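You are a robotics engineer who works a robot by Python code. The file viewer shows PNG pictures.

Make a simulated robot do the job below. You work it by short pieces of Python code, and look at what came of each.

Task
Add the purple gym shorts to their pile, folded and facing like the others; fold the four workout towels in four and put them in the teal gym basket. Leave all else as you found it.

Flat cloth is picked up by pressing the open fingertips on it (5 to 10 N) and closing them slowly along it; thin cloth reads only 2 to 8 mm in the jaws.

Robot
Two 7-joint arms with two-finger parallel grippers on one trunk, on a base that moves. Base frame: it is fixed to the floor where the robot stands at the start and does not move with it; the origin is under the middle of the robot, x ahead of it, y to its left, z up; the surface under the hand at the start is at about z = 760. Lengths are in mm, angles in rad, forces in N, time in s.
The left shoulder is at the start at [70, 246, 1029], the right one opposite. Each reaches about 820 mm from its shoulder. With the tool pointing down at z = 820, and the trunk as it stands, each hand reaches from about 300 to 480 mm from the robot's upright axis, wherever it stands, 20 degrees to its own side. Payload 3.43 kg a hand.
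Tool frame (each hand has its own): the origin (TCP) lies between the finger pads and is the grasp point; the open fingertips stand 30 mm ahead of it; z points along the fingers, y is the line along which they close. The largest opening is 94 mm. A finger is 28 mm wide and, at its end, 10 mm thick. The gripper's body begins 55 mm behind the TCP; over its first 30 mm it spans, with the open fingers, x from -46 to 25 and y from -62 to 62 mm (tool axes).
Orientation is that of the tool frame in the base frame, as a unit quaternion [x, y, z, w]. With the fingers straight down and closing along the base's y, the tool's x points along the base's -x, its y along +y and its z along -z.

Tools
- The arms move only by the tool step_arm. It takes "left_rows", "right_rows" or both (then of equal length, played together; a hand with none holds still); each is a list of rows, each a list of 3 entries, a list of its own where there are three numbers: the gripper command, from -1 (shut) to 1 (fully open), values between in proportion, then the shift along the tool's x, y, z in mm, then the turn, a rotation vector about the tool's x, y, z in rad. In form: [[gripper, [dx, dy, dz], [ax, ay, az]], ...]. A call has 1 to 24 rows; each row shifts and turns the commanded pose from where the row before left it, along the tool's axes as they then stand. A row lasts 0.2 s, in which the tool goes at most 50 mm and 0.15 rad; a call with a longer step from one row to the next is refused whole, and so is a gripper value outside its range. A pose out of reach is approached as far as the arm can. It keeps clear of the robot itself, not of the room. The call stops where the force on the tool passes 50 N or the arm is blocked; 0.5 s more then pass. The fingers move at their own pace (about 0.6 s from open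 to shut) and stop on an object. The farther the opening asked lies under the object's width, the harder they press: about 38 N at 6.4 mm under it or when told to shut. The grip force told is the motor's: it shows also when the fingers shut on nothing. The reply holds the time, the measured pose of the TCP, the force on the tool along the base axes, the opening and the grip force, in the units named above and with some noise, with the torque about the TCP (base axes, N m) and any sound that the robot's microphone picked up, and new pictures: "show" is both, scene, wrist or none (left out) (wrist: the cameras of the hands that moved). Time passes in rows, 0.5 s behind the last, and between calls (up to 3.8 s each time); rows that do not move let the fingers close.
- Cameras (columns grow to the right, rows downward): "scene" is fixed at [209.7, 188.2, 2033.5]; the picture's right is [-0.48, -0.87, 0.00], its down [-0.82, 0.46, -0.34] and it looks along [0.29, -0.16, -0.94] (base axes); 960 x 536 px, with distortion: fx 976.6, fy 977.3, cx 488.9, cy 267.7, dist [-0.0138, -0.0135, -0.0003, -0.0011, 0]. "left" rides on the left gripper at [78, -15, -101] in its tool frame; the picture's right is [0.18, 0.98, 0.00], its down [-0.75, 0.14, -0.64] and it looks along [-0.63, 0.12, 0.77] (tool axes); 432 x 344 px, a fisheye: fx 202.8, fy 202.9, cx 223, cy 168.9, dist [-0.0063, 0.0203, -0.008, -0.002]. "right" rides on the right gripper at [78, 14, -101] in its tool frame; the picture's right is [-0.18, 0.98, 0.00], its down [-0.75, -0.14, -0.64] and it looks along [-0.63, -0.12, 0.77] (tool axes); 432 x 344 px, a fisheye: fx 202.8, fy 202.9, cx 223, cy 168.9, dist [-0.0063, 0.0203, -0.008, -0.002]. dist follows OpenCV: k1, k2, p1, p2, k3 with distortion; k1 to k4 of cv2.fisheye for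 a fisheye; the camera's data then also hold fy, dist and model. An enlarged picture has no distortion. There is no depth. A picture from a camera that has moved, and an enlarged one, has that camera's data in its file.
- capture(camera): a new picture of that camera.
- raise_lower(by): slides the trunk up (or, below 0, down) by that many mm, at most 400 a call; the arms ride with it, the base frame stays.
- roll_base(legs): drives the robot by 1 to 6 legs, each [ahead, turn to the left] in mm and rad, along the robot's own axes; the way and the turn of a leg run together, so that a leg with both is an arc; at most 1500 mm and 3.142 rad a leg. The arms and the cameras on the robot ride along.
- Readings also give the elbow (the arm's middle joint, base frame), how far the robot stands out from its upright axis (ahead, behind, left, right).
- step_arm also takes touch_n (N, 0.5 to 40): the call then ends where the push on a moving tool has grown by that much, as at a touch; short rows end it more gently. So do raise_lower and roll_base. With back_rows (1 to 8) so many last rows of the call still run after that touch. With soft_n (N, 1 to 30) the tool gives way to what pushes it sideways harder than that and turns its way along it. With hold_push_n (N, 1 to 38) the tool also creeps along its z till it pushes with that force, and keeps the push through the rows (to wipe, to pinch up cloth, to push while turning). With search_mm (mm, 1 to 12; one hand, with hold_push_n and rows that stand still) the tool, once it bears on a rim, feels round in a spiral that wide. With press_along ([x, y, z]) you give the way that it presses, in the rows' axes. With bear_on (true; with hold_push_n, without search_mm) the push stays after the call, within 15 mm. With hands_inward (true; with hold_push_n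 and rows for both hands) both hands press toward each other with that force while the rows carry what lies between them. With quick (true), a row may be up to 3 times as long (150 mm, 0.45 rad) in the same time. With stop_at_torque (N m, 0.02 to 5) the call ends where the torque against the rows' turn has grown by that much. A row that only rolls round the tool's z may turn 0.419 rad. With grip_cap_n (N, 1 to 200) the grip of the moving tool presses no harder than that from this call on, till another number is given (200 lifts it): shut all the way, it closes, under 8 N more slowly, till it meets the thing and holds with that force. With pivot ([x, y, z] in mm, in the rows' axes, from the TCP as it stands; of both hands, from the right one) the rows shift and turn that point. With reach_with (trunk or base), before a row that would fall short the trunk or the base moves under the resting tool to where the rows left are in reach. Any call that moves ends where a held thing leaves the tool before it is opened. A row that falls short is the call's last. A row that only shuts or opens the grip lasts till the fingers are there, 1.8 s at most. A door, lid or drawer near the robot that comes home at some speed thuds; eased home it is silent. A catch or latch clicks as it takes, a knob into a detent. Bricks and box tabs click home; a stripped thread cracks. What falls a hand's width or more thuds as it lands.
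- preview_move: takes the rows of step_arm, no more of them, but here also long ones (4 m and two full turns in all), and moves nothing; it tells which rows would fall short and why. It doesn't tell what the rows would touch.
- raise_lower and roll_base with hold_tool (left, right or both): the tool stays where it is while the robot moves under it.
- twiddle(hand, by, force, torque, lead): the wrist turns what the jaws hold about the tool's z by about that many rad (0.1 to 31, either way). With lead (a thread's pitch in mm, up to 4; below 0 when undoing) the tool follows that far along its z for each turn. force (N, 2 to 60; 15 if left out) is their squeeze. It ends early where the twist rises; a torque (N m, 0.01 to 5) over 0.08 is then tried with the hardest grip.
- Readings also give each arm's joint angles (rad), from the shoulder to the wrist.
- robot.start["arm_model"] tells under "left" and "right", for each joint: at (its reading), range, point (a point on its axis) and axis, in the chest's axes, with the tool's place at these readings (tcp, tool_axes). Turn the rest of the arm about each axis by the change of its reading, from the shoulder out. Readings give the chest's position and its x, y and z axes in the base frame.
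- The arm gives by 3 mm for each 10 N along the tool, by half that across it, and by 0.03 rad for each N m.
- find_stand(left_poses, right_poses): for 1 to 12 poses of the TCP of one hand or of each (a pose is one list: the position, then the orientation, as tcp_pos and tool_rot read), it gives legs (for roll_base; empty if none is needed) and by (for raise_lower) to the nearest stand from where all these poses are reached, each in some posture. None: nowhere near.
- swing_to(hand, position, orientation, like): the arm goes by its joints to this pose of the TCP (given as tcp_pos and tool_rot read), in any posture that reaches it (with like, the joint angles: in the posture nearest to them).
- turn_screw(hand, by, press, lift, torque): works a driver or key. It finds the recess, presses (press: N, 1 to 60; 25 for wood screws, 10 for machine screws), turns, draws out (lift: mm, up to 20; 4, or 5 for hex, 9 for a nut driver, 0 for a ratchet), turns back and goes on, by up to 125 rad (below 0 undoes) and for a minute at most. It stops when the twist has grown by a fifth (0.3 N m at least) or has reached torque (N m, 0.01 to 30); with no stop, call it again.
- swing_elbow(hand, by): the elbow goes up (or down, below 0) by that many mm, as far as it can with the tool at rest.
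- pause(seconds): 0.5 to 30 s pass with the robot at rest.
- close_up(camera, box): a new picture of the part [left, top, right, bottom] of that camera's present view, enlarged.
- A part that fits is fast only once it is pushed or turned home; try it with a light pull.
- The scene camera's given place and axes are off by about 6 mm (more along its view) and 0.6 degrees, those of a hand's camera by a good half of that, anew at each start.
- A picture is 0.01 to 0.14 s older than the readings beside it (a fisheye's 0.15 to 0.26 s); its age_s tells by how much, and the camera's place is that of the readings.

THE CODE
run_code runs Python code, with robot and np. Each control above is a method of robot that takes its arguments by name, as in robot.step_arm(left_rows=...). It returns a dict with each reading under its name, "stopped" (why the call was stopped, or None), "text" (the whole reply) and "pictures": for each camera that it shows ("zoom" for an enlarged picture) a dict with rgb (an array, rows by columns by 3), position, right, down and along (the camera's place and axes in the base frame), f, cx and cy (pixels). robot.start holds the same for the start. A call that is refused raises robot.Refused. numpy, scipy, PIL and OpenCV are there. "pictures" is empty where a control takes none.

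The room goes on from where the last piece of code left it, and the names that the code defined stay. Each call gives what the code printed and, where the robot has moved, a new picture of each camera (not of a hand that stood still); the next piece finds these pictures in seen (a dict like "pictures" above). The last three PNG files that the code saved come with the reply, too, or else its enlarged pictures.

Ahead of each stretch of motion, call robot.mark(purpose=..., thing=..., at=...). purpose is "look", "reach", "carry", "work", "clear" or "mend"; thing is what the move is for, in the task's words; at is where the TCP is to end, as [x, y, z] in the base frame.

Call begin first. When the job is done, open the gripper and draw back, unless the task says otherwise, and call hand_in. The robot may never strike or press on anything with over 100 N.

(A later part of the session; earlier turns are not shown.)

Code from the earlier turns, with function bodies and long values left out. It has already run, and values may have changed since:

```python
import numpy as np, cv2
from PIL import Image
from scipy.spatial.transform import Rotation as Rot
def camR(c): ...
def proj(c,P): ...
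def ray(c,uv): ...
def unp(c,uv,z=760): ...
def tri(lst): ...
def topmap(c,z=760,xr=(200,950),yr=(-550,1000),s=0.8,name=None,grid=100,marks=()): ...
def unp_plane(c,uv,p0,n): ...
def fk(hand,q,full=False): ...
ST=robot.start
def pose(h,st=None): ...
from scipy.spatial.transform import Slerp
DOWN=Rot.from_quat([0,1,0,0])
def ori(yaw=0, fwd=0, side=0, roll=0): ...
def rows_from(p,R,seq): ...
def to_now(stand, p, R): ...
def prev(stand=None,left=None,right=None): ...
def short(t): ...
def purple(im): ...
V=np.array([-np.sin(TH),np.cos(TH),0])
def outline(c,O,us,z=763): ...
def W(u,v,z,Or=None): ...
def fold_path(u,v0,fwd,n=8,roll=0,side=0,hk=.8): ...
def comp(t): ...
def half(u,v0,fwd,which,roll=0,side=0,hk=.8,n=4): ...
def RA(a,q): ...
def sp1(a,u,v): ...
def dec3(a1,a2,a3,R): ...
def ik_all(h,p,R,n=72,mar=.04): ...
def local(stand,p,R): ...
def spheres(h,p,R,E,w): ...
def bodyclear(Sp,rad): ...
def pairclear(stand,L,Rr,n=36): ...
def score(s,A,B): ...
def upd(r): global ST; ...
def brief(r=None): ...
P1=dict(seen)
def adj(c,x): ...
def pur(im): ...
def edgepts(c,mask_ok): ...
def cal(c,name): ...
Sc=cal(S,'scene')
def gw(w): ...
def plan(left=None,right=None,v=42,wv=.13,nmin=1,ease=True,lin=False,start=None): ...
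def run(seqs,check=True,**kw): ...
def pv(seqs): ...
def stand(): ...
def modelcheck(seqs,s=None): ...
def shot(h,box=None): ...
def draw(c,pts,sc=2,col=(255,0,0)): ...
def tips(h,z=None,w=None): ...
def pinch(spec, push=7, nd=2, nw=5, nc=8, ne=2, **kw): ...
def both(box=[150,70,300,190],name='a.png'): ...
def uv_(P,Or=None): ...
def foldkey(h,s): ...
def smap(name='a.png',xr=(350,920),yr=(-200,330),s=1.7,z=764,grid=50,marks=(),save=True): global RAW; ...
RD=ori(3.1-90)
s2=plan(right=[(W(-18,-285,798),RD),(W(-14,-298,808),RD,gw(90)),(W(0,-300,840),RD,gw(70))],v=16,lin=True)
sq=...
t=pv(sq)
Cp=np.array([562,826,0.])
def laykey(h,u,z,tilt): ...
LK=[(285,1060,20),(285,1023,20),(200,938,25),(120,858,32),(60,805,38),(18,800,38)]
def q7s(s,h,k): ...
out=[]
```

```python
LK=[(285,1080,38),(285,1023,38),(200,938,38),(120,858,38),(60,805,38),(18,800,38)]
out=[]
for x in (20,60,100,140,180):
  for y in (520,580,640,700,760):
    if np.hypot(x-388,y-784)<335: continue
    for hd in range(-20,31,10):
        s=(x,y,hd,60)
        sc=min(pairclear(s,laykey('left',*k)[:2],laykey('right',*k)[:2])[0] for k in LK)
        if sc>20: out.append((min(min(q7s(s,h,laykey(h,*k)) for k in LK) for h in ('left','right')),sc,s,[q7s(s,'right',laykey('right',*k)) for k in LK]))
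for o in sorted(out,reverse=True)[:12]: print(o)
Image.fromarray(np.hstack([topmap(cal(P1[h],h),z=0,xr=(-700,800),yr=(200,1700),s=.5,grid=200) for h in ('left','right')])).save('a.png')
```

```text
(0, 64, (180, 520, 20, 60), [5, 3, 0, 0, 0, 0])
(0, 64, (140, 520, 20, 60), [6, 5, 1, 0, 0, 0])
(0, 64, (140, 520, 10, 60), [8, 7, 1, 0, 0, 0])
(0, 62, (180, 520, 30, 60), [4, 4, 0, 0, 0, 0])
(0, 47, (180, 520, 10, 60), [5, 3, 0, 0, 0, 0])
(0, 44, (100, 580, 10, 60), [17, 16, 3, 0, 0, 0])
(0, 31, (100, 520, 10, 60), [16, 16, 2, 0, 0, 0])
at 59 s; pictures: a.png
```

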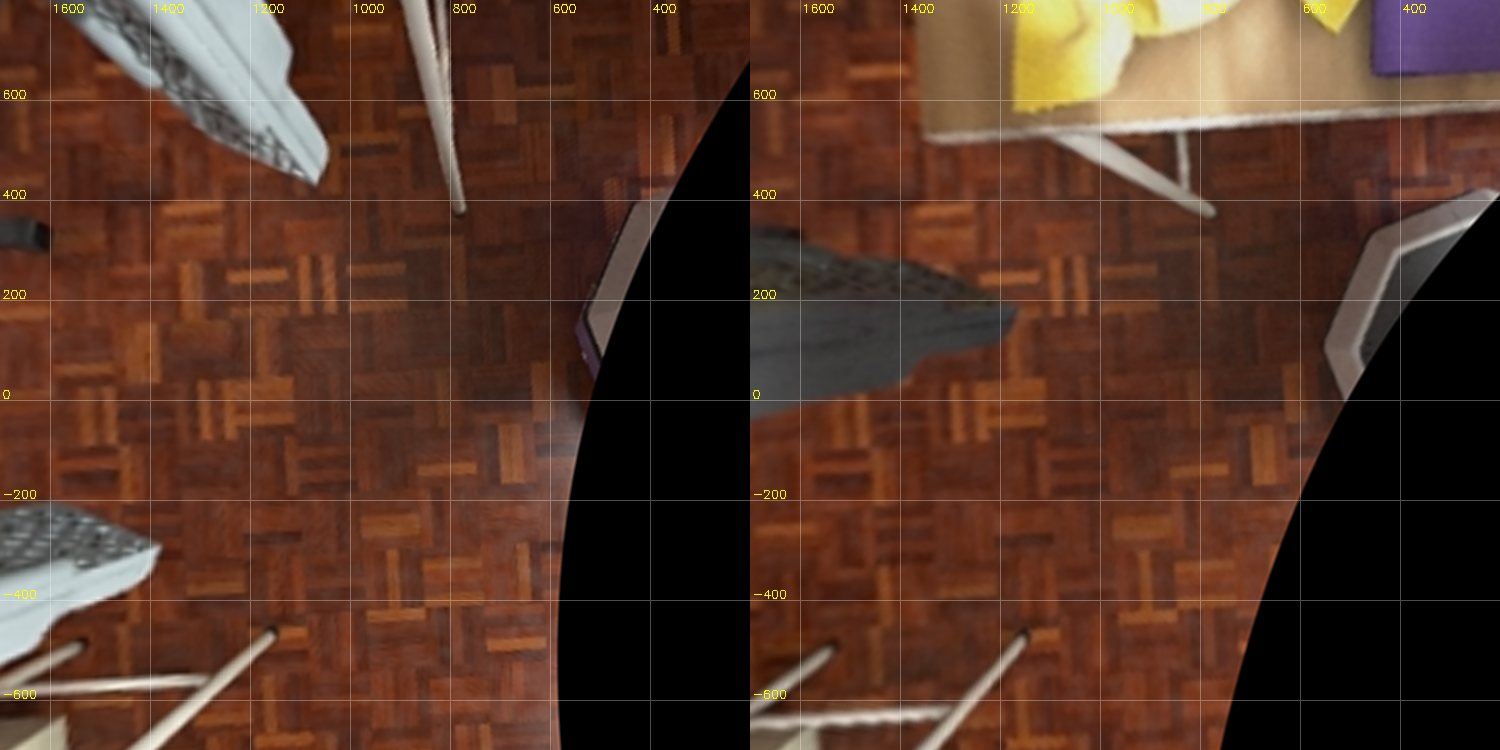

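```python
def cont(h,path,q0,n=72,step=.45,mar=.06):
    # path: list of (stand,p,R); gives the number of joint solutions reachable continuously at each step
    cur=np.array([q0]); out=[]
    for s,p,R in path:
        pl,Rl=local(s,p,R); Q,E,w=ik_all(h,pl,Rl,n,mar)
        if len(Q):
            Sp,rad=spheres(h,pl,Rl,E,w); m=(bodyclear(Sp,rad)>0)&((Sp[:,:9,2]+1029+s[3]-rad[:9]).min(1)>815); Q=Q[m]
        if len(Q): Q=Q[(np.abs(Q[:,None]-cur[None]).max(2)<step).any(1)]
        out.append(len(Q))
        if len(Q)==0: break
        cur=Q
    return out,cur
def dens(keys,s,v=30,wv=.1):
    o=[]
    for a,b in zip(keys[:-1],keys[1:]):
        n=int(np.ceil(max(np.linalg.norm(b[0]-a[0])/v,(a[1].inv()*b[1]).magnitude()/wv,1))); sl=Slerp([0,1],Rot.concatenate([a[1],b[1]]))
        o+=[(s,a[0]+(b[0]-a[0])*(i+1)/n,sl((i+1)/n)) for i in range(n)]
    return o
def carry_pose(s0,s1,p,R):
    pl,Rl=local(s0,p,R); T=Rot.from_euler('z',s1[2],degrees=True); return T.apply(pl)+[s1[0],s1[1],1029.1+s1[3]],T*Rl
s0=stand(); out=[]
for (x,y,hd) in ((100,580,10),(100,640,5),(60,680,5),(140,540,10),(180,480,15),(240,420,20)):
  for dz in (0,60):
    for te in (0,15,30):
      for dy in (0,15):
        s=(x,y,hd,dz); p,R=pose('right'); up=(p+[0,0,320],R)
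        ks=[laykey('right',u,z,t)[:2] for u,z,t in [(285,1080,38),(285,1023,38),(200,938,25+te/3),(120,858,12+te*.6),(18,795,te)]]
        ks=[(p_,Rot.from_euler('z',dy,degrees=True)*R_) for p_,R_ in ks]
        path=dens([(p,R),up],s0)+dens([carry_pose(s0,s,*up)]+ks,s)
        o,cur=cont('right',path,ST['right_joint angles']); print(s,te,dy,len(o),len(path),min(o),cur[len(cur)//2].round(1) if min(o) else '')
```

```text
(100, 580, 10, 0) 0 0 11 36 0 
(100, 580, 10, 0) 0 15 11 34 0 
(100, 580, 10, 0) 15 0 11 36 0 
(100, 580, 10, 0) 15 15 11 34 0 
(100, 580, 10, 0) 30 0 11 36 0 
(100, 580, 10, 0) 30 15 11 34 0 
(100, 580, 10, 60) 0 0 11 36 0 
(100, 580, 10, 60) 0 15 11 34 0 
(100, 580, 10, 60) 15 0 11 36 0 
(100, 580, 10, 60) 15 15 11 34 0 
(100, 580, 10, 60) 30 0 11 36 0 
(100, 580, 10, 60) 30 15 11 34 0 
(100, 640, 5, 0) 0 0 11 35 0 
(100, 640, 5, 0) 0 15 11 34 0 
(100, 640, 5, 0) 15 0 11 35 0 
(100, 640, 5, 0) 15 15 11 34 0 
(100, 640, 5, 0) 30 0 11 35 0 
(100, 640, 5, 0) 30 15 11 34 0 
(100, 640, 5, 60) 0 0 11 35 0 
(100, 640, 5, 60) 0 15 11 34 0 
(100, 640, 5, 60) 15 0 11 35 0 
(100, 640, 5, 60) 15 15 11 34 0 
(100, 640, 5, 60) 30 0 11 35 0 
(100, 640, 5, 60) 30 15 11 34 0 
(60, 680, 5, 0) 0 0 11 35 0 
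(60, 680, 5, 0) 0 15 11 34 0 
(60, 680, 5, 0) 15 0 11 35 0 
(60, 680, 5, 0) 15 15 11 34 0 
(60, 680, 5, 0) 30 0 11 35 0 
(60, 680, 5, 0) 30 15 11 34 0 
(60, 680, 5, 60) 0 0 11 35 0 
(60, 680, 5, 60) 0 15 11 34 0 
(60, 680, 5, 60) 15 0 11 35 0 
(60, 680, 5, 60) 15 15 11 34 0 
(60, 680, 5, 60) 30 0 11 35 0 
(60, 680, 5, 60) 30 15 11 34 0 
(140, 540, 10, 0) 0 0 11 36 0 
(140, 540, 10, 0) 0 15 11 34 0 
(140, 540, 10, 0) 15 0 11 36 0 
(140, 540, 10, 0) 15 15 11 34 0 
(140, 540, 10, 0) 30 0 11 36 0 
(140, 540, 10, 0) 30 15 11 34 0 
(140, 540, 10, 60) 0 0 11 36 0 
(140, 540, 10, 60) 0 15 11 34 0 
(140, 540, 10, 60) 15 0 11 36 0 
(140, 540, 10, 60) 15 15 11 34 0 
(140, 540, 10, 60) 30 0 11 36 0 
(140, 540, 10, 60) 30 15 11 34 0 
(180, 480, 15, 0) 0 0 11 37 0 
(180, 480, 15, 0) 0 15 11 35 0 
(180, 480, 15, 0) 15 0 11 37 0 
(180, 480, 15, 0) 15 15 11 35 0 
(180, 480, 15, 0) 30 0 11 37 0 
(180, 480, 15, 0) 30 15 11 35 0 
(180, 480, 15, 60) 0 0 11 37 0 
(180, 480, 15, 60) 0 15 11 35 0 
(180, 480, 15, 60) 15 0 11 37 0 
(180, 480, 15, 60) 15 15 11 35 0 
(180, 480, 15, 60) 30 0 11 37 0 
(180, 480, 15, 60) 30 15 11 35 0 
(240, 420, 20, 0) 0 0 11 37 0 
(240, 420, 20, 0) 0 15 11 35 0 
(240, 420, 20, 0) 15 0 11 37 0 
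(240, 420, 20, 0) 15 15 11 35 0 
(240, 420, 20, 0) 30 0 11 37 0 
(240, 420, 20, 0) 30 15 11 35 0 
(240, 420, 20, 60) 0 0 11 37 0 
(240, 420, 20, 60) 0 15 11 35 0 
(240, 420, 20, 60) 15 0 11 37 0 
(240, 420, 20, 60) 15 15 11 35 0 
(240, 420, 20, 60) 30 0 11 37 0 
(240, 420, 20, 60) 30 15 11 35 0
at 59 s; pictures: none, as the robot has not moved
```

```python
def RT(tilt,yaw=3.1,roll=-90): return Rot.from_euler('z',yaw,degrees=True)*Rot.from_euler('y',-tilt,degrees=True)*Rot.from_euler('z',roll,degrees=True)*DOWN
for (x,y,hd) in ((100,580,10),(100,640,5),(60,680,5),(140,540,10),(180,480,15),(240,420,20)):
  for dz in (0,60):
    line=[]
    for te in (0,15,30):
      for dy in (0,15):
        s=(x,y,hd,dz); p,R=pose('right'); up=(p+[0,0,310],RT(38))
        ks=[laykey('right',u,z,t)[:2] for u,z,t in [(285,1080,38),(285,1023,38),(200,938,25+te/3),(120,858,12+te*.6),(18,795,te)]]
        ks=[(p_,Rot.from_euler('z',dy,degrees=True)*R_) for p_,R_ in ks]
        path=dens([(p,R),up],s0)+dens([carry_pose(s0,s,*up)]+ks,s)
        o,cur=cont('right',path,ST['right_joint angles']); line.append(f"t{te}y{dy}:{len(o)-len(path)},{min(o)}"+(str(cur[len(cur)//2][4:].round(1)) if min(o) else ''))
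    print(s,' '.join(line))
```

```text
(100, 580, 10, 0) t0y0:0,10[-0.2 -0.9  2.6] t0y15:0,12[-0.3 -1.   2.4] t15y0:0,4[-0.5 -0.5  2.7] t15y15:0,8[-0.7 -0.6  2.7] t30y0:-2,0 t30y15:-1,0
(100, 580, 10, 60) t0y0:0,9[-0.2 -0.8  2.6] t0y15:0,12[-0.2 -0.8  2.3] t15y0:0,2[-0.6 -0.4  2.8] t15y15:0,6[-0.7 -0.4  2.6] t30y0:-3,0 t30y15:-2,0
(100, 640, 5, 0) t0y0:0,11[-0.2 -0.9  2.5] t0y15:0,12[-0.1 -0.9  2.2] t15y0:0,6[-0.6 -0.5  2.7] t15y15:0,12[-0.8 -0.6  2.6] t30y0:-1,0 t30y15:0,0
(100, 640, 5, 60) t0y0:0,11[-0.3 -0.8  2.5] t0y15:0,12[ 0.2 -0.7  1.9] t15y0:0,4[-0.7 -0.4  2.8] t15y15:0,9[-0.9 -0.4  2.6] t30y0:-2,0 t30y15:0,6[0.8 0.6 0.3]
(60, 680, 5, 0) t0y0:-14,0 t0y15:-14,0 t15y0:-14,0 t15y15:-14,0 t30y0:-14,0 t30y15:-14,0
(60, 680, 5, 60) t0y0:0,12[ 0.5 -0.8  1.8] t0y15:0,12[-1.1 -1.7  2.8] t15y0:0,8[-0.7 -0.4  2.6] t15y15:0,12[-1.6 -1.8  2.9] t30y0:0,1[0.8 0.2 1. ] t30y15:0,11[ 0.9  0.6 -0.1]
(140, 540, 10, 0) t0y0:0,7[-0.1 -0.9  2.6] t0y15:0,11[-0.3 -0.9  2.6] t15y0:0,1[-0.5 -0.6  2.9] t15y15:0,4[-0.7 -0.6  2.8] t30y0:-4,0 t30y15:-2,0
(140, 540, 10, 60) t0y0:0,6[-0.3 -0.7  2.7] t0y15:0,10[-0.5 -0.8  2.6] t15y0:0,0 t15y15:0,2[-0.8 -0.4  2.8] t30y0:-5,0 t30y15:-3,0
(180, 480, 15, 0) t0y0:0,3[-0.  -0.8  2.8] t0y15:0,6[-0.3 -0.9  2.7] t15y0:-4,0 t15y15:0,1[-0.5 -0.5  2.9] t30y0:-8,0 t30y15:-3,0
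(180, 480, 15, 60) t0y0:0,3[-0.2 -0.7  2.8] t0y15:0,5[-0.3 -0.7  2.7] t15y0:-3,0 t15y15:0,0 t30y0:-8,0 t30y15:-5,0
(240, 420, 20, 0) t0y0:-12,0 t0y15:0,3[-0.1 -0.8  2.8] t15y0:-12,0 t15y15:-3,0 t30y0:-12,0 t30y15:-7,0
(240, 420, 20, 60) t0y0:-14,0 t0y15:0,2[-0.3 -0.7  2.9] t15y0:-14,0 t15y15:-4,0 t30y0:-14,0 t30y15:-8,0
at 59 s; pictures: none, as the robot has not moved
```

```python
def Gp(h): p,R=pose(h); return p+R.apply([0,0,30])
def key(g,R,gr=None): return (np.array(g,float)-R.apply([0,0,30]),R,gr)
gl,gr_=Gp('left'),Gp('right')
ks={h:[key(g+[0,0,40],RT(3)),key(g+[-5,0,170],RT(20)),key(g+[-25,10,325],RT(40))] for h,g in (('left',gl),('right',gr_))}
sq=plan(**ks,v=30); t=pv(sq); print(t,modelcheck(sq))
s1=(85,625,3,60)
LK=[(280,1080,45),(280,1023,45),(200,943,34),(120,863,22),(15,795,12)]
for h in ('left','right'):
    up=ks[h][-1][:2]; path=dens([pose(h),up],s0)+dens([carry_pose(s0,s1,*up)]+[laykey(h,*k)[:2] for k in LK],s1)
    print(h,len(path),cont(h,path,ST[h+'_joint angles'])[0])
if 'every' in t:
    robot.mark(purpose='carry',thing='purple gym shorts',at=ks['left'][-1][0].round().tolist())
    run(sq); brief(); both([110,20,330,200])
```

```text
every row is in reach [63, 62, 62, 62, 62, 62, 62, 62, 62, 62, 62, 62, 62]
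left 38 [11, 17, 22, 24, 22, 18, 15, 13, 12, 10, 8, 10, 12, 14, 16, 20, 24, 29, 30, 30, 32, 32, 33, 33, 32, 32, 32, 32, 32, 31, 31, 31, 31, 31, 31, 31, 31, 31]
right 34 [12, 23, 29, 31, 31, 31, 31, 30, 30, 29, 29, 29, 30, 30, 30, 31, 31, 31, 31, 31, 32, 31, 32, 19, 14, 11, 10, 10, 9, 8, 7, 7, 7, 6]
rows 13 err {'left': 2.4, 'right': 1.9} stop None ["left joints allow a turn about the tool's z of: [4.712, -2.094]", "right joints allow a turn about the tool's z of: [0.524, -5.585]"]
t=62.1 stop=None base=[121.5, 286.8, -0.644] chest z=1090.8
 left: p=[561.5, 180.7, 1112.4] F=[-0.6, -2.5, -2.0] w=7.0 gf=34.4 q=[2.8, 0.614, 0.963, 2.211, -0.721, -1.868, 0.962] el=[494.0, 500.0, 1321.0]
 right: p=[573.9, -30.9, 1111.8] F=[0.4, 2.0, -1.8] w=6.5 gf=18.0 q=[1.819, 0.496, 1.754, 1.689, -1.25, -1.473, 2.566] el=[172.0, -197.0, 1162.0]
at 62 s; pictures: scene, right, left, a.png
```

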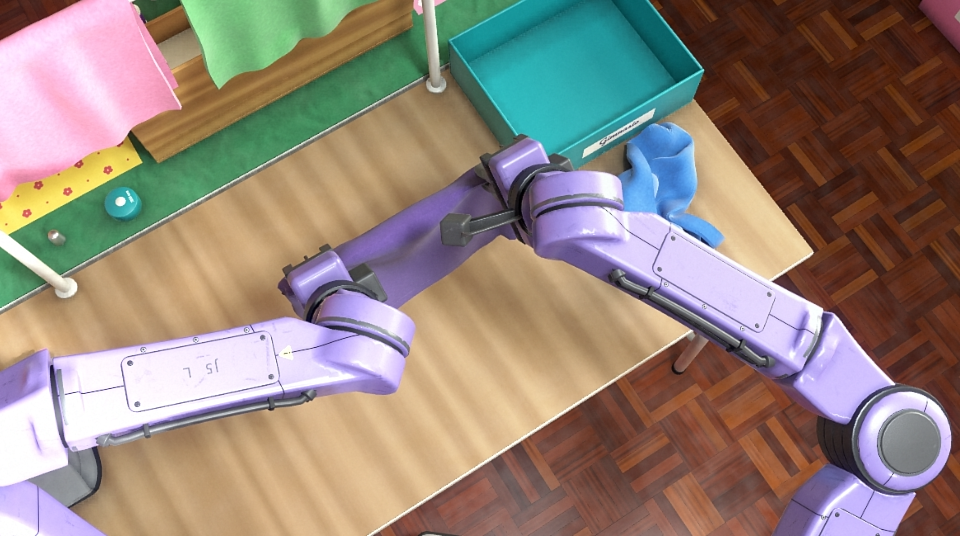

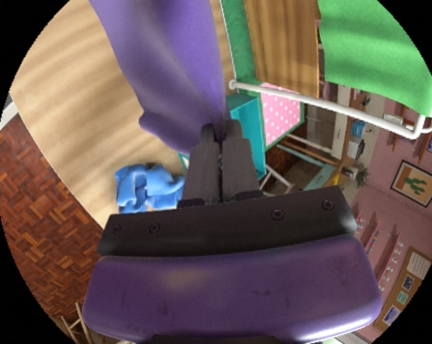

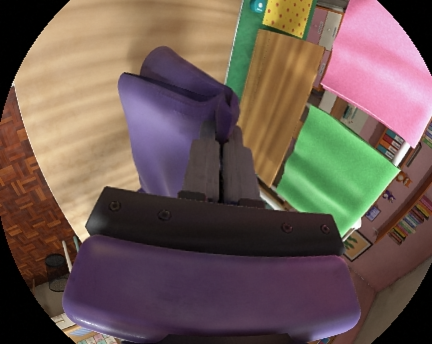

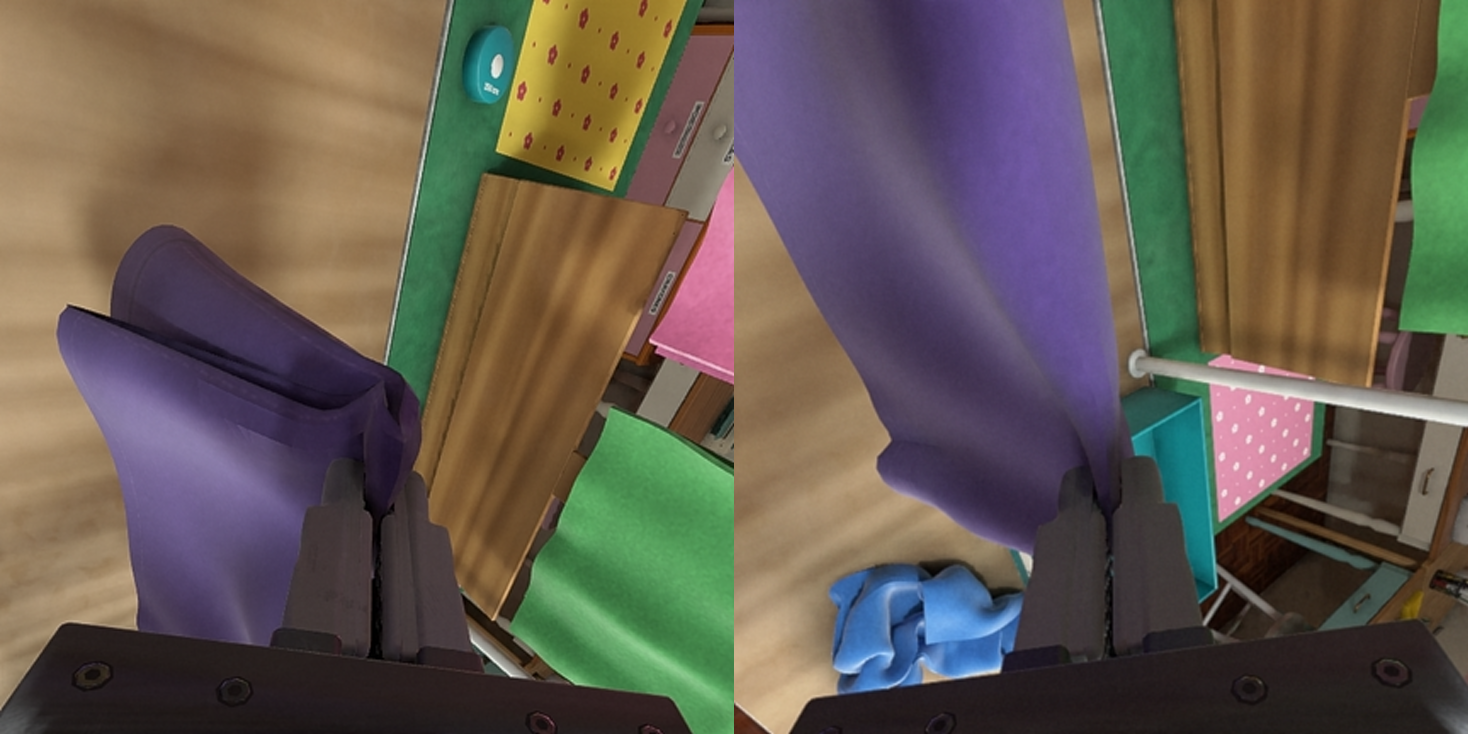

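```python
P3={h:cal(seen[h],h) for h in seen}
zg=shot('left',[270,95,405,245]); zp=shot('left',[315,0,432,155]); zg2=shot('right',[310,0,432,145])
Image.fromarray(np.hstack([draw(z,[],1.15) for z in (zg,zp,zg2)])).save('a.png')
s0=stand(); dx,dy=85-s0[0],625-s0[1]; a=np.arctan2(dy,dx)-np.pi; D=np.hypot(dx,dy)
robot.mark(purpose='carry',thing='purple gym shorts',at=[536,690,1112])
r=upd(robot.roll_base(legs=[[0,float(a-np.radians(s0[2]))],[-float(D),0],[0,float(np.radians(4)-a)]])); brief(); print(stand())
```

```text
t=74.1 stop=None base=[86.8, 627.2, 0.008] chest z=1090.8
 left: p=[499.3, 809.1, 1111.9] F=[0.0, -1.8, -1.2] w=6.7 gf=33.0 q=[2.801, 0.606, 0.958, 2.208, -0.719, -1.866, 0.962] el=[252.0, 1020.0, 1323.0]
 right: p=[637.1, 647.5, 1111.2] F=[-1.3, 2.4, -0.7] w=6.5 gf=17.8 q=[1.824, 0.497, 1.745, 1.689, -1.248, -1.464, 2.56] el=[418.0, 272.0, 1163.0]
(85.9, 627.4, np.float64(0.5614806648208488), 61.700000000000045)
at 74 s; pictures: scene, right, left, a.png
```

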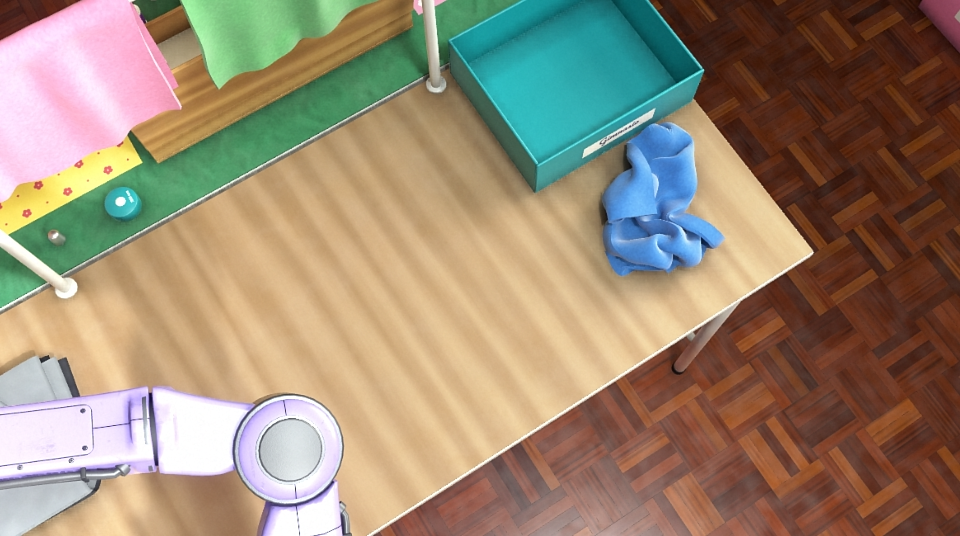

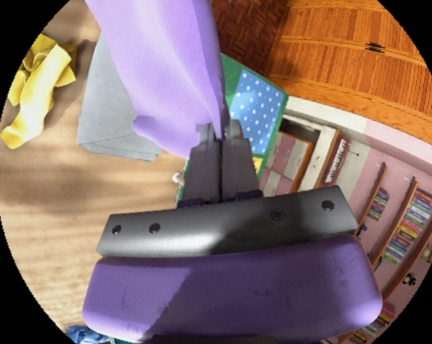

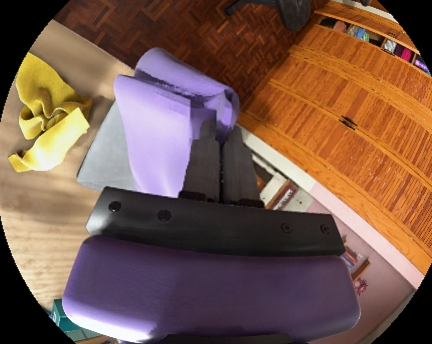

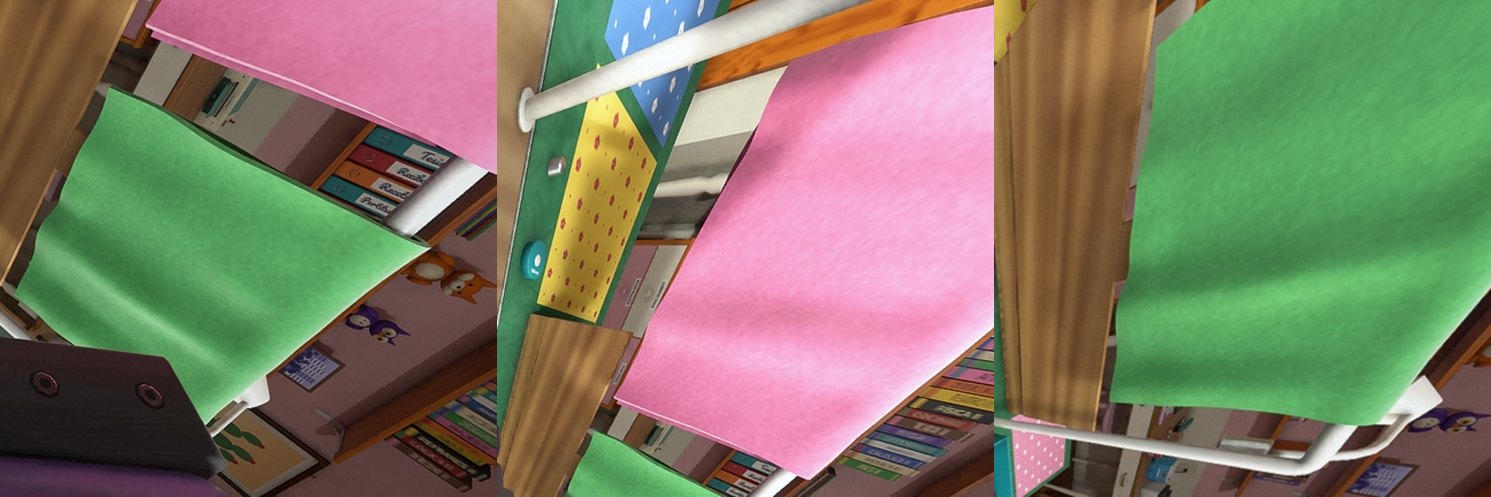

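```python
LK=[(280,1045,45),(280,1023,45),(200,943,34),(120,863,22),(15,795,12)]
sq=plan(**{h:[laykey(h,*LK[0])] for h in ('left','right')},v=26); print(len(sq['left']),pv(sq),modelcheck(sq))
s2=plan(**{h:[laykey(h,*k) for k in LK[1:]] for h in ('left','right')},v=30,lin=True,start={h:sq[h][-1][:2] for h in sq})
print(pv({h:sq[h]+s2[h] for h in sq}),modelcheck(s2))
```

```text
15 every row is in reach [60, 58, 55, 54, 52, 52, 51, 52, 53, 54, 56, 58, 60, 63, 64]
every row is in reach [64, 64, 64, 64, 64, 64, 64, 64, 64, 64, 64, 64, 64, 64]
at 76 s; pictures: scene
```

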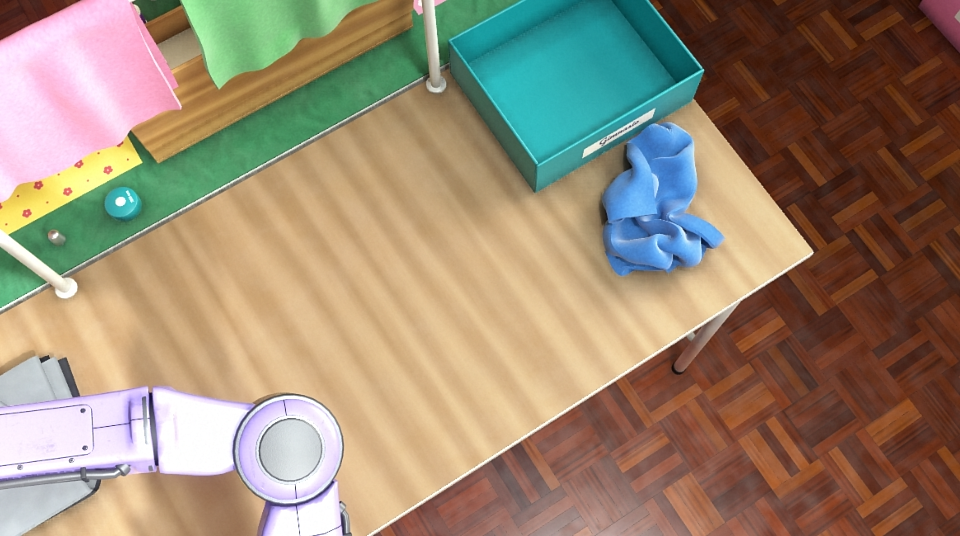

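```python
robot.mark(purpose='carry',thing='purple gym shorts',at=laykey('left',*LK[0])[0].round().tolist())
run(sq); brief()
cl=shot('left',[60,10,260,200]); cr=shot('right',[60,10,260,200])
pts=[W(u,v,780,Cp) for u in (0,100,200,258,280) for v in (0,-180,-279)]
Image.fromarray(np.hstack([draw(cl,pts,1.7),draw(cr,pts,1.7)])).save('a.png')
```

```text
rows 15 err {'left': 1.2, 'right': 0.5} stop None ["left joints allow a turn about the tool's z of: [2.618, -3.316]", "right joints allow a turn about the tool's z of: [0.175, -5.76]"]
t=79.4 stop=None base=[86.8, 627.2, 0.006] chest z=1090.8
 left: p=[822.2, 804.4, 1065.2] F=[0.0, -3.8, -1.6] w=6.7 gf=33.1 q=[1.99, 0.454, 1.206, 1.189, -1.422, -1.166, -0.358] el=[405.0, 979.0, 1192.0]
 right: p=[834.0, 590.3, 1065.7] F=[-1.5, 2.1, -0.6] w=6.5 gf=17.6 q=[1.772, 0.141, 1.569, 0.897, -1.592, -1.337, 2.749] el=[443.0, 373.0, 1149.0]
at 80 s; pictures: scene, right, left, a.png
```

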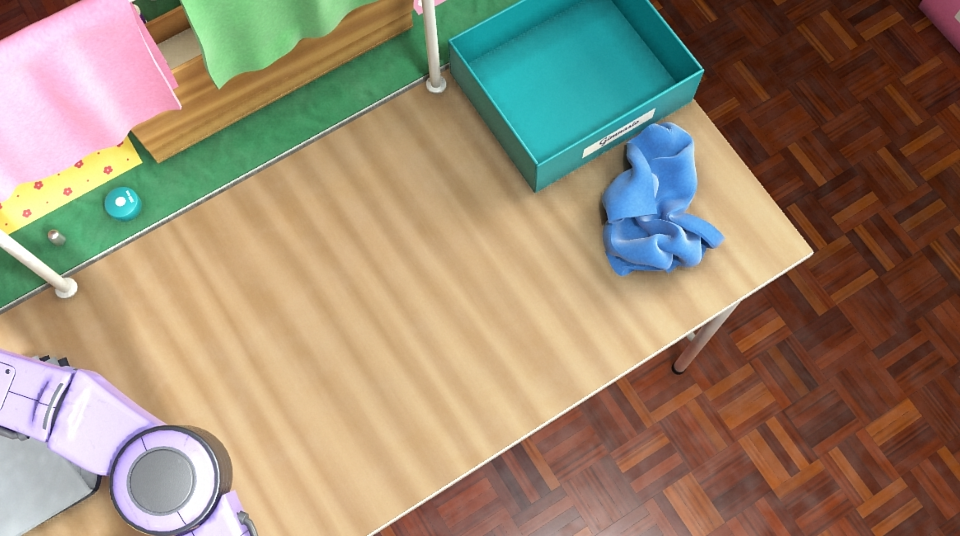

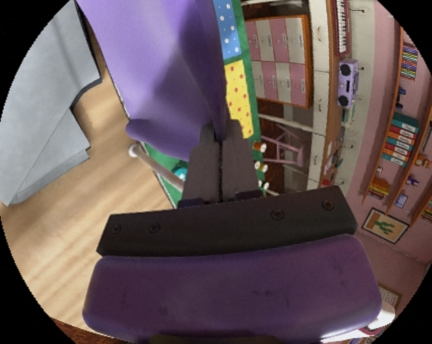

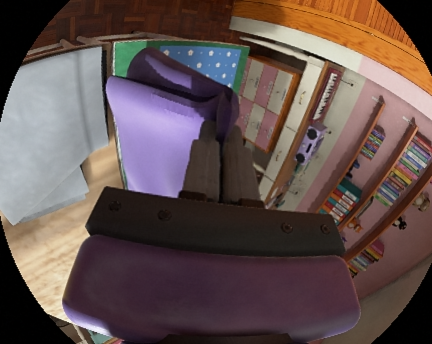

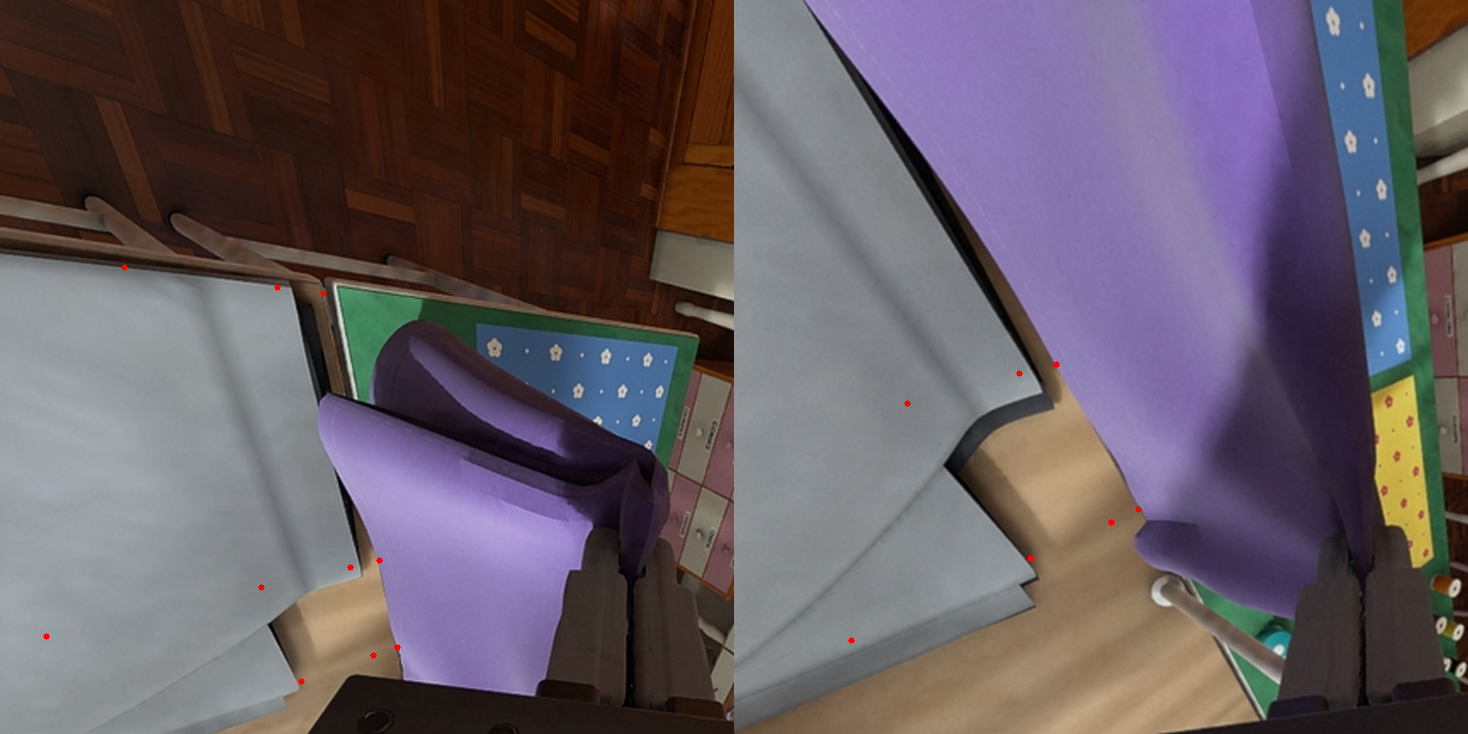

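```python
for z in (790,805,820): print('waist',uv_(unp(cl,[(420/1.7,320/1.7),(375/1.7,380/1.7)],z),Cp).tolist())
for z in (840,860,880): print('hem',uv_(unp(cl,[(328/1.7,395/1.7)],z),Cp).tolist(),uv_(unp(cr,[((1137-734)/1.7,540/1.7),((810-734)/1.7,5/1.7)],z),Cp).tolist())
print('pile',tri([(cl,(361/1.7,575/1.7)),(cr,((1043-734)/1.7,393/1.7))]),tri([(cl,(298/1.7,688/1.7)),(cr,((1037-734)/1.7,579/1.7))]))
print(uv_(unp(cl,[(292/1.7,287/1.7),(5/1.7,253/1.7),(361/1.7,575/1.7)],778),Cp))
```

```text
waist [[330.3, -6.5, 790.0], [296.9, -42.0, 790.0]]
waist [[323.5, -4.3, 805.0], [291.6, -38.2, 805.0]]
waist [[316.8, -2.1, 820.0], [286.4, -34.4, 820.0]]
hem [[254.7, -37.0, 840.0]] [[256.1, -279.1, 840.0], [252.8, -66.3, 840.0]]
hem [[249.4, -31.4, 860.0]] [[252.2, -272.2, 860.0], [249.2, -73.3, 860.0]]
hem [[244.0, -25.9, 880.0]] [[248.3, -265.3, 880.0], [245.5, -80.2, 880.0]]
pile (array([837.3, 647.7, 775.9]), [0.5, 0.5]) (array([774. , 539.7, 768.8]), [0.8, 0.8])
[[ 2.656e+02  5.000e-01  7.780e+02]
 [ 1.657e+02 -1.100e+00  7.780e+02]
 [ 2.653e+02 -1.915e+02  7.780e+02]]
at 80 s; pictures: none, as the robot has not moved
```

```python
LK=[(264,1000,42),(246,958,37),(198,940,32),(115,868,22),(55,806,14),(30,792,12)]
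s2=plan(**{h:[laykey(h,*k) for k in LK] for h in ('left','right')},v=22,lin=True)
t=pv(s2); print(len(s2['left']),t)
if 'every' in t:
    robot.mark(purpose='carry',thing='purple gym shorts',at=laykey('left',*LK[-1])[0].round().tolist())
    run(s2); brief()
    cl=shot('left',[120,20,400,220]); cr=shot('right',[120,20,400,220])
    Image.fromarray(np.hstack([draw(cl,[],1.7),draw(cr,[],1.7)])).save('a.png')
```

```text
18 every row is in reach
rows 18 err {'left': 11.0, 'right': 7.2} stop None ["left joints allow a turn about the tool's z of: [2.967, -4.363]", "right joints allow a turn about the tool's z of: [0.698, -6.283]"]
t=84.8 stop=None base=[87.0, 627.2, 0.006] chest z=1090.9
 left: p=[591.1, 794.6, 831.5] F=[9.7, -2.2, 18.3] w=8.5 gf=38.1 q=[1.871, 0.738, 1.011, 1.923, -1.382, -1.267, 0.042] el=[377.0, 1053.0, 1144.0]
 right: p=[602.0, 577.9, 828.0] F=[6.7, 2.2, 15.2] w=8.6 gf=26.5 q=[2.145, 0.138, 0.675, 1.733, -1.031, -0.82, 3.03] el=[414.0, 362.0, 1229.0]
at 85 s; pictures: scene, right, left, a.png
```

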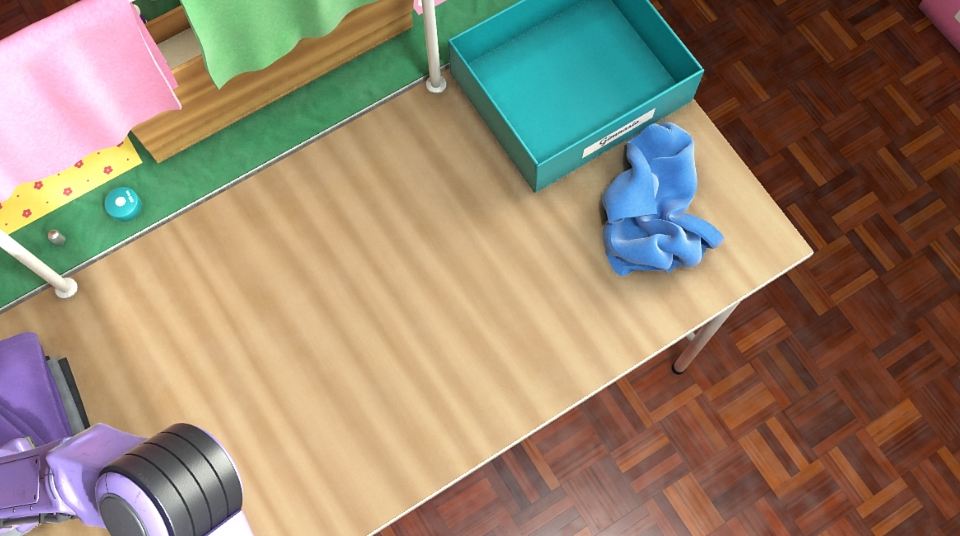

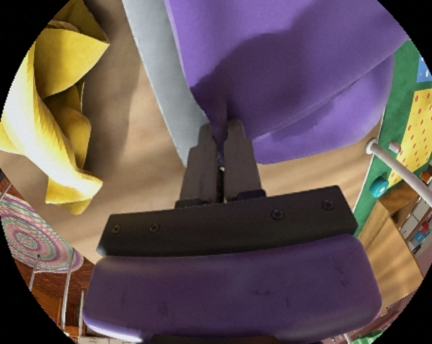

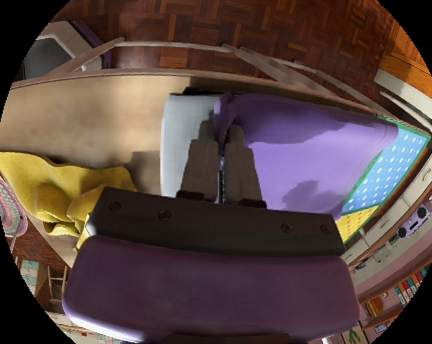

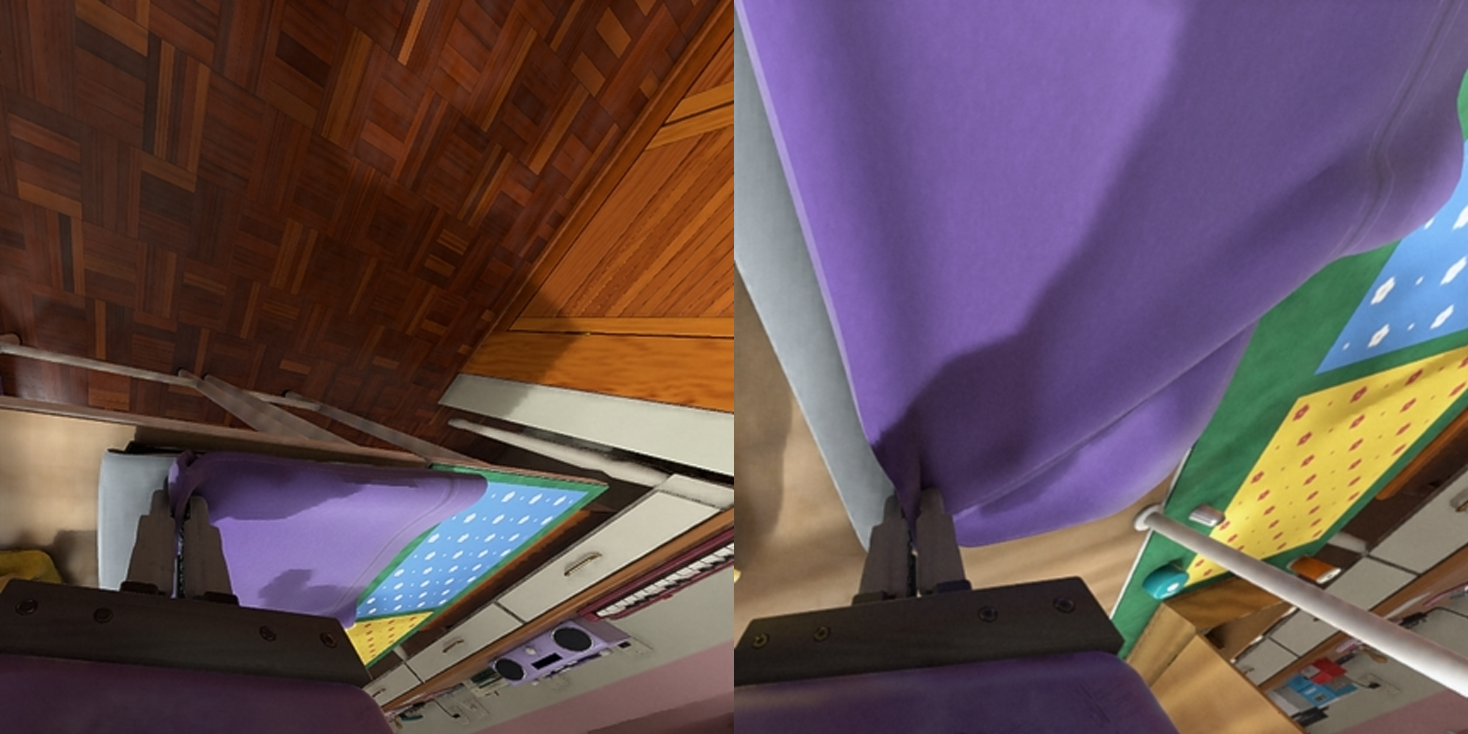

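```python
c=cal(seen['left'],'left')
for z in (770,780,790): print(z,uv_(unp(c,[(397,128),(343,212),(163,96),(161,190)],z),Cp).tolist())
print(uv_(Gp('left'),Cp),uv_(Gp('right'),Cp))
print(uv_(unp(Sc,[(35,333),(66,358),(48,357)],778),Cp))
cl=shot('left',[150,75,260,160]); cr=shot('right',[130,60,280,190])
Image.fromarray(np.hstack([draw(cl,[],1.7),draw(cr,[],1.7)])).save('a.png')
Image.fromarray(np.hstack([topmap(cal(seen[h],h),z=782,xr=(520,920),yr=(480,880),s=1.8,grid=50) for h in ('left','right')])).save('b.png')
```

```text
770 [[357.1, -5.8, 770.0], [375.3, -231.9, 770.0], [-8.7, -13.1, 770.0], [-9.6, -120.4, 770.0]]
780 [[333.6, -2.5, 780.0], [350.5, -214.1, 780.0], [-8.8, -9.3, 780.0], [-9.7, -109.8, 780.0]]
790 [[310.0, 0.8, 790.0], [325.8, -196.3, 790.0], [-8.9, -5.5, 790.0], [-9.7, -99.1, 790.0]]
[[ 34.9 -32.9 802.5]] [[  33.7 -249.7  798.9]]
[[ 227.8 -298.8  778. ]
 [ 174.4 -320.   778. ]
 [ 188.2 -300.4  778. ]]
at 89 s; pictures: a.png, b.png
```

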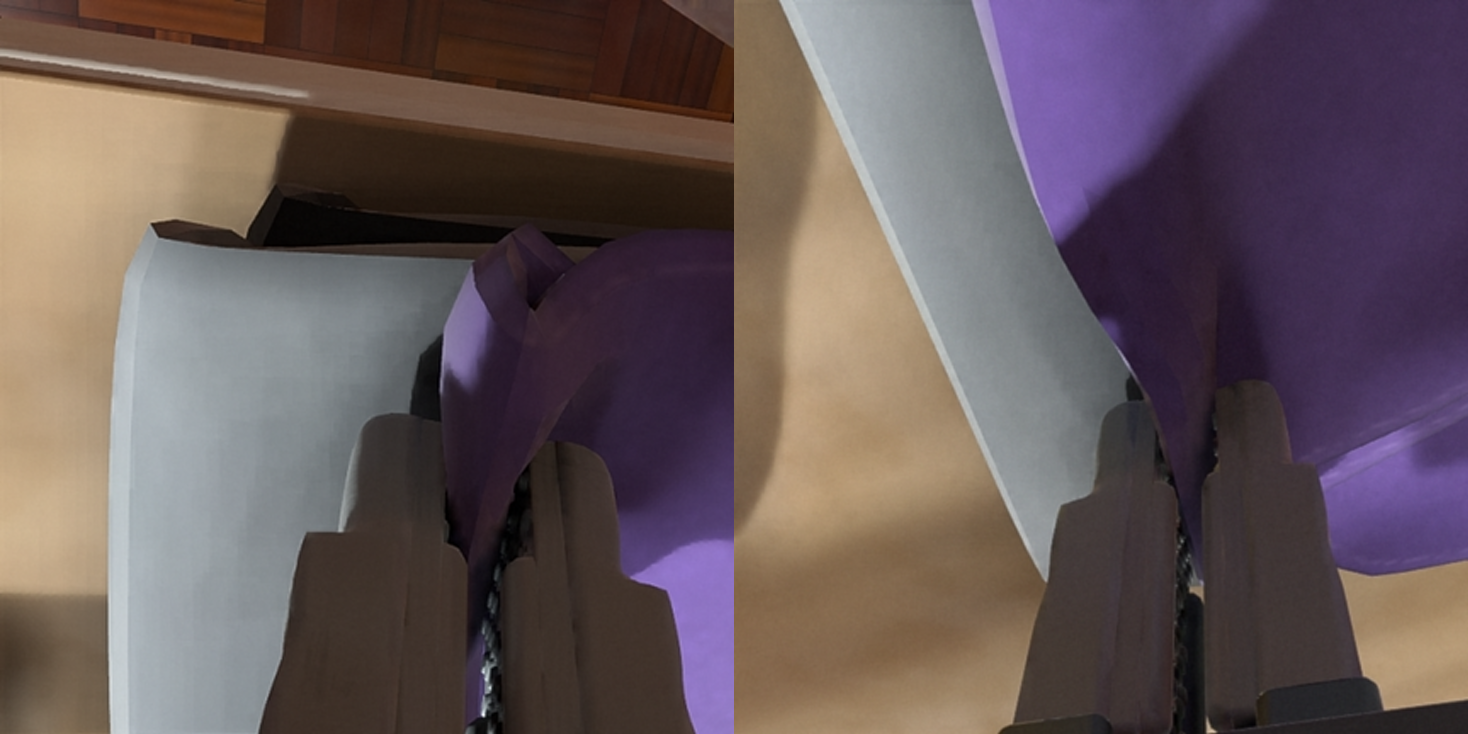

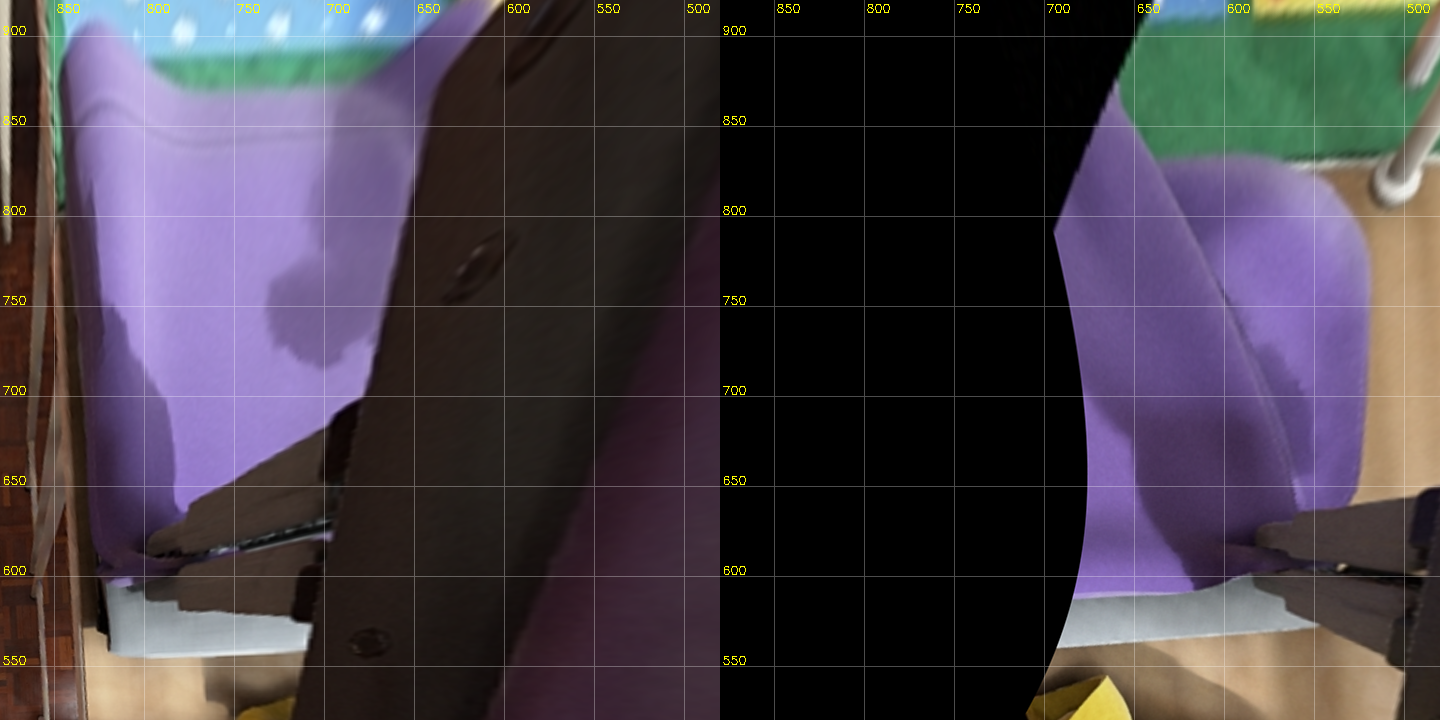

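```python
robot.mark(purpose='carry',thing='purple gym shorts',at=laykey('left',20,808,12)[0].round().tolist())
s2=plan(left=[laykey('left',33,811,12),laykey('left',19,809,12)],right=[laykey('right',33,809,12),laykey('right',19,807,12)],v=8,lin=True,ease=False)
run(s2); brief()
cs=shot('scene',[0,310,130,440]); Image.fromarray(cs['rgb']).save('b.png')
cl=shot('left',[330,100,430,230]); cr=shot('right',[300,20,420,170])
Image.fromarray(np.hstack([draw(cl,[],1.7),draw(cr,[],1.7)])).save('a.png')
```

```text
rows 4 err {'left': 3.6, 'right': 4.7} stop None ["left joints allow a turn about the tool's z of: [2.967, -4.363]", "right joints allow a turn about the tool's z of: [0.698, -6.283]"]
t=90.9 stop=None base=[86.8, 627.2, 0.006] chest z=1090.7
 left: p=[575.6, 792.2, 834.9] F=[4.8, -1.1, 10.0] w=7.6 gf=36.4 q=[1.888, 0.745, 1.012, 1.944, -1.29, -1.302, 0.023] el=[375.0, 1054.0, 1148.0]
 right: p=[586.1, 576.7, 832.2] F=[2.5, 1.2, 5.0] w=7.4 gf=21.4 q=[2.22, 0.079, 0.621, 1.761, -0.864, -0.784, 2.934] el=[404.0, 378.0, 1247.0]
at 92 s; pictures: scene, right, left, b.png, a.png
```

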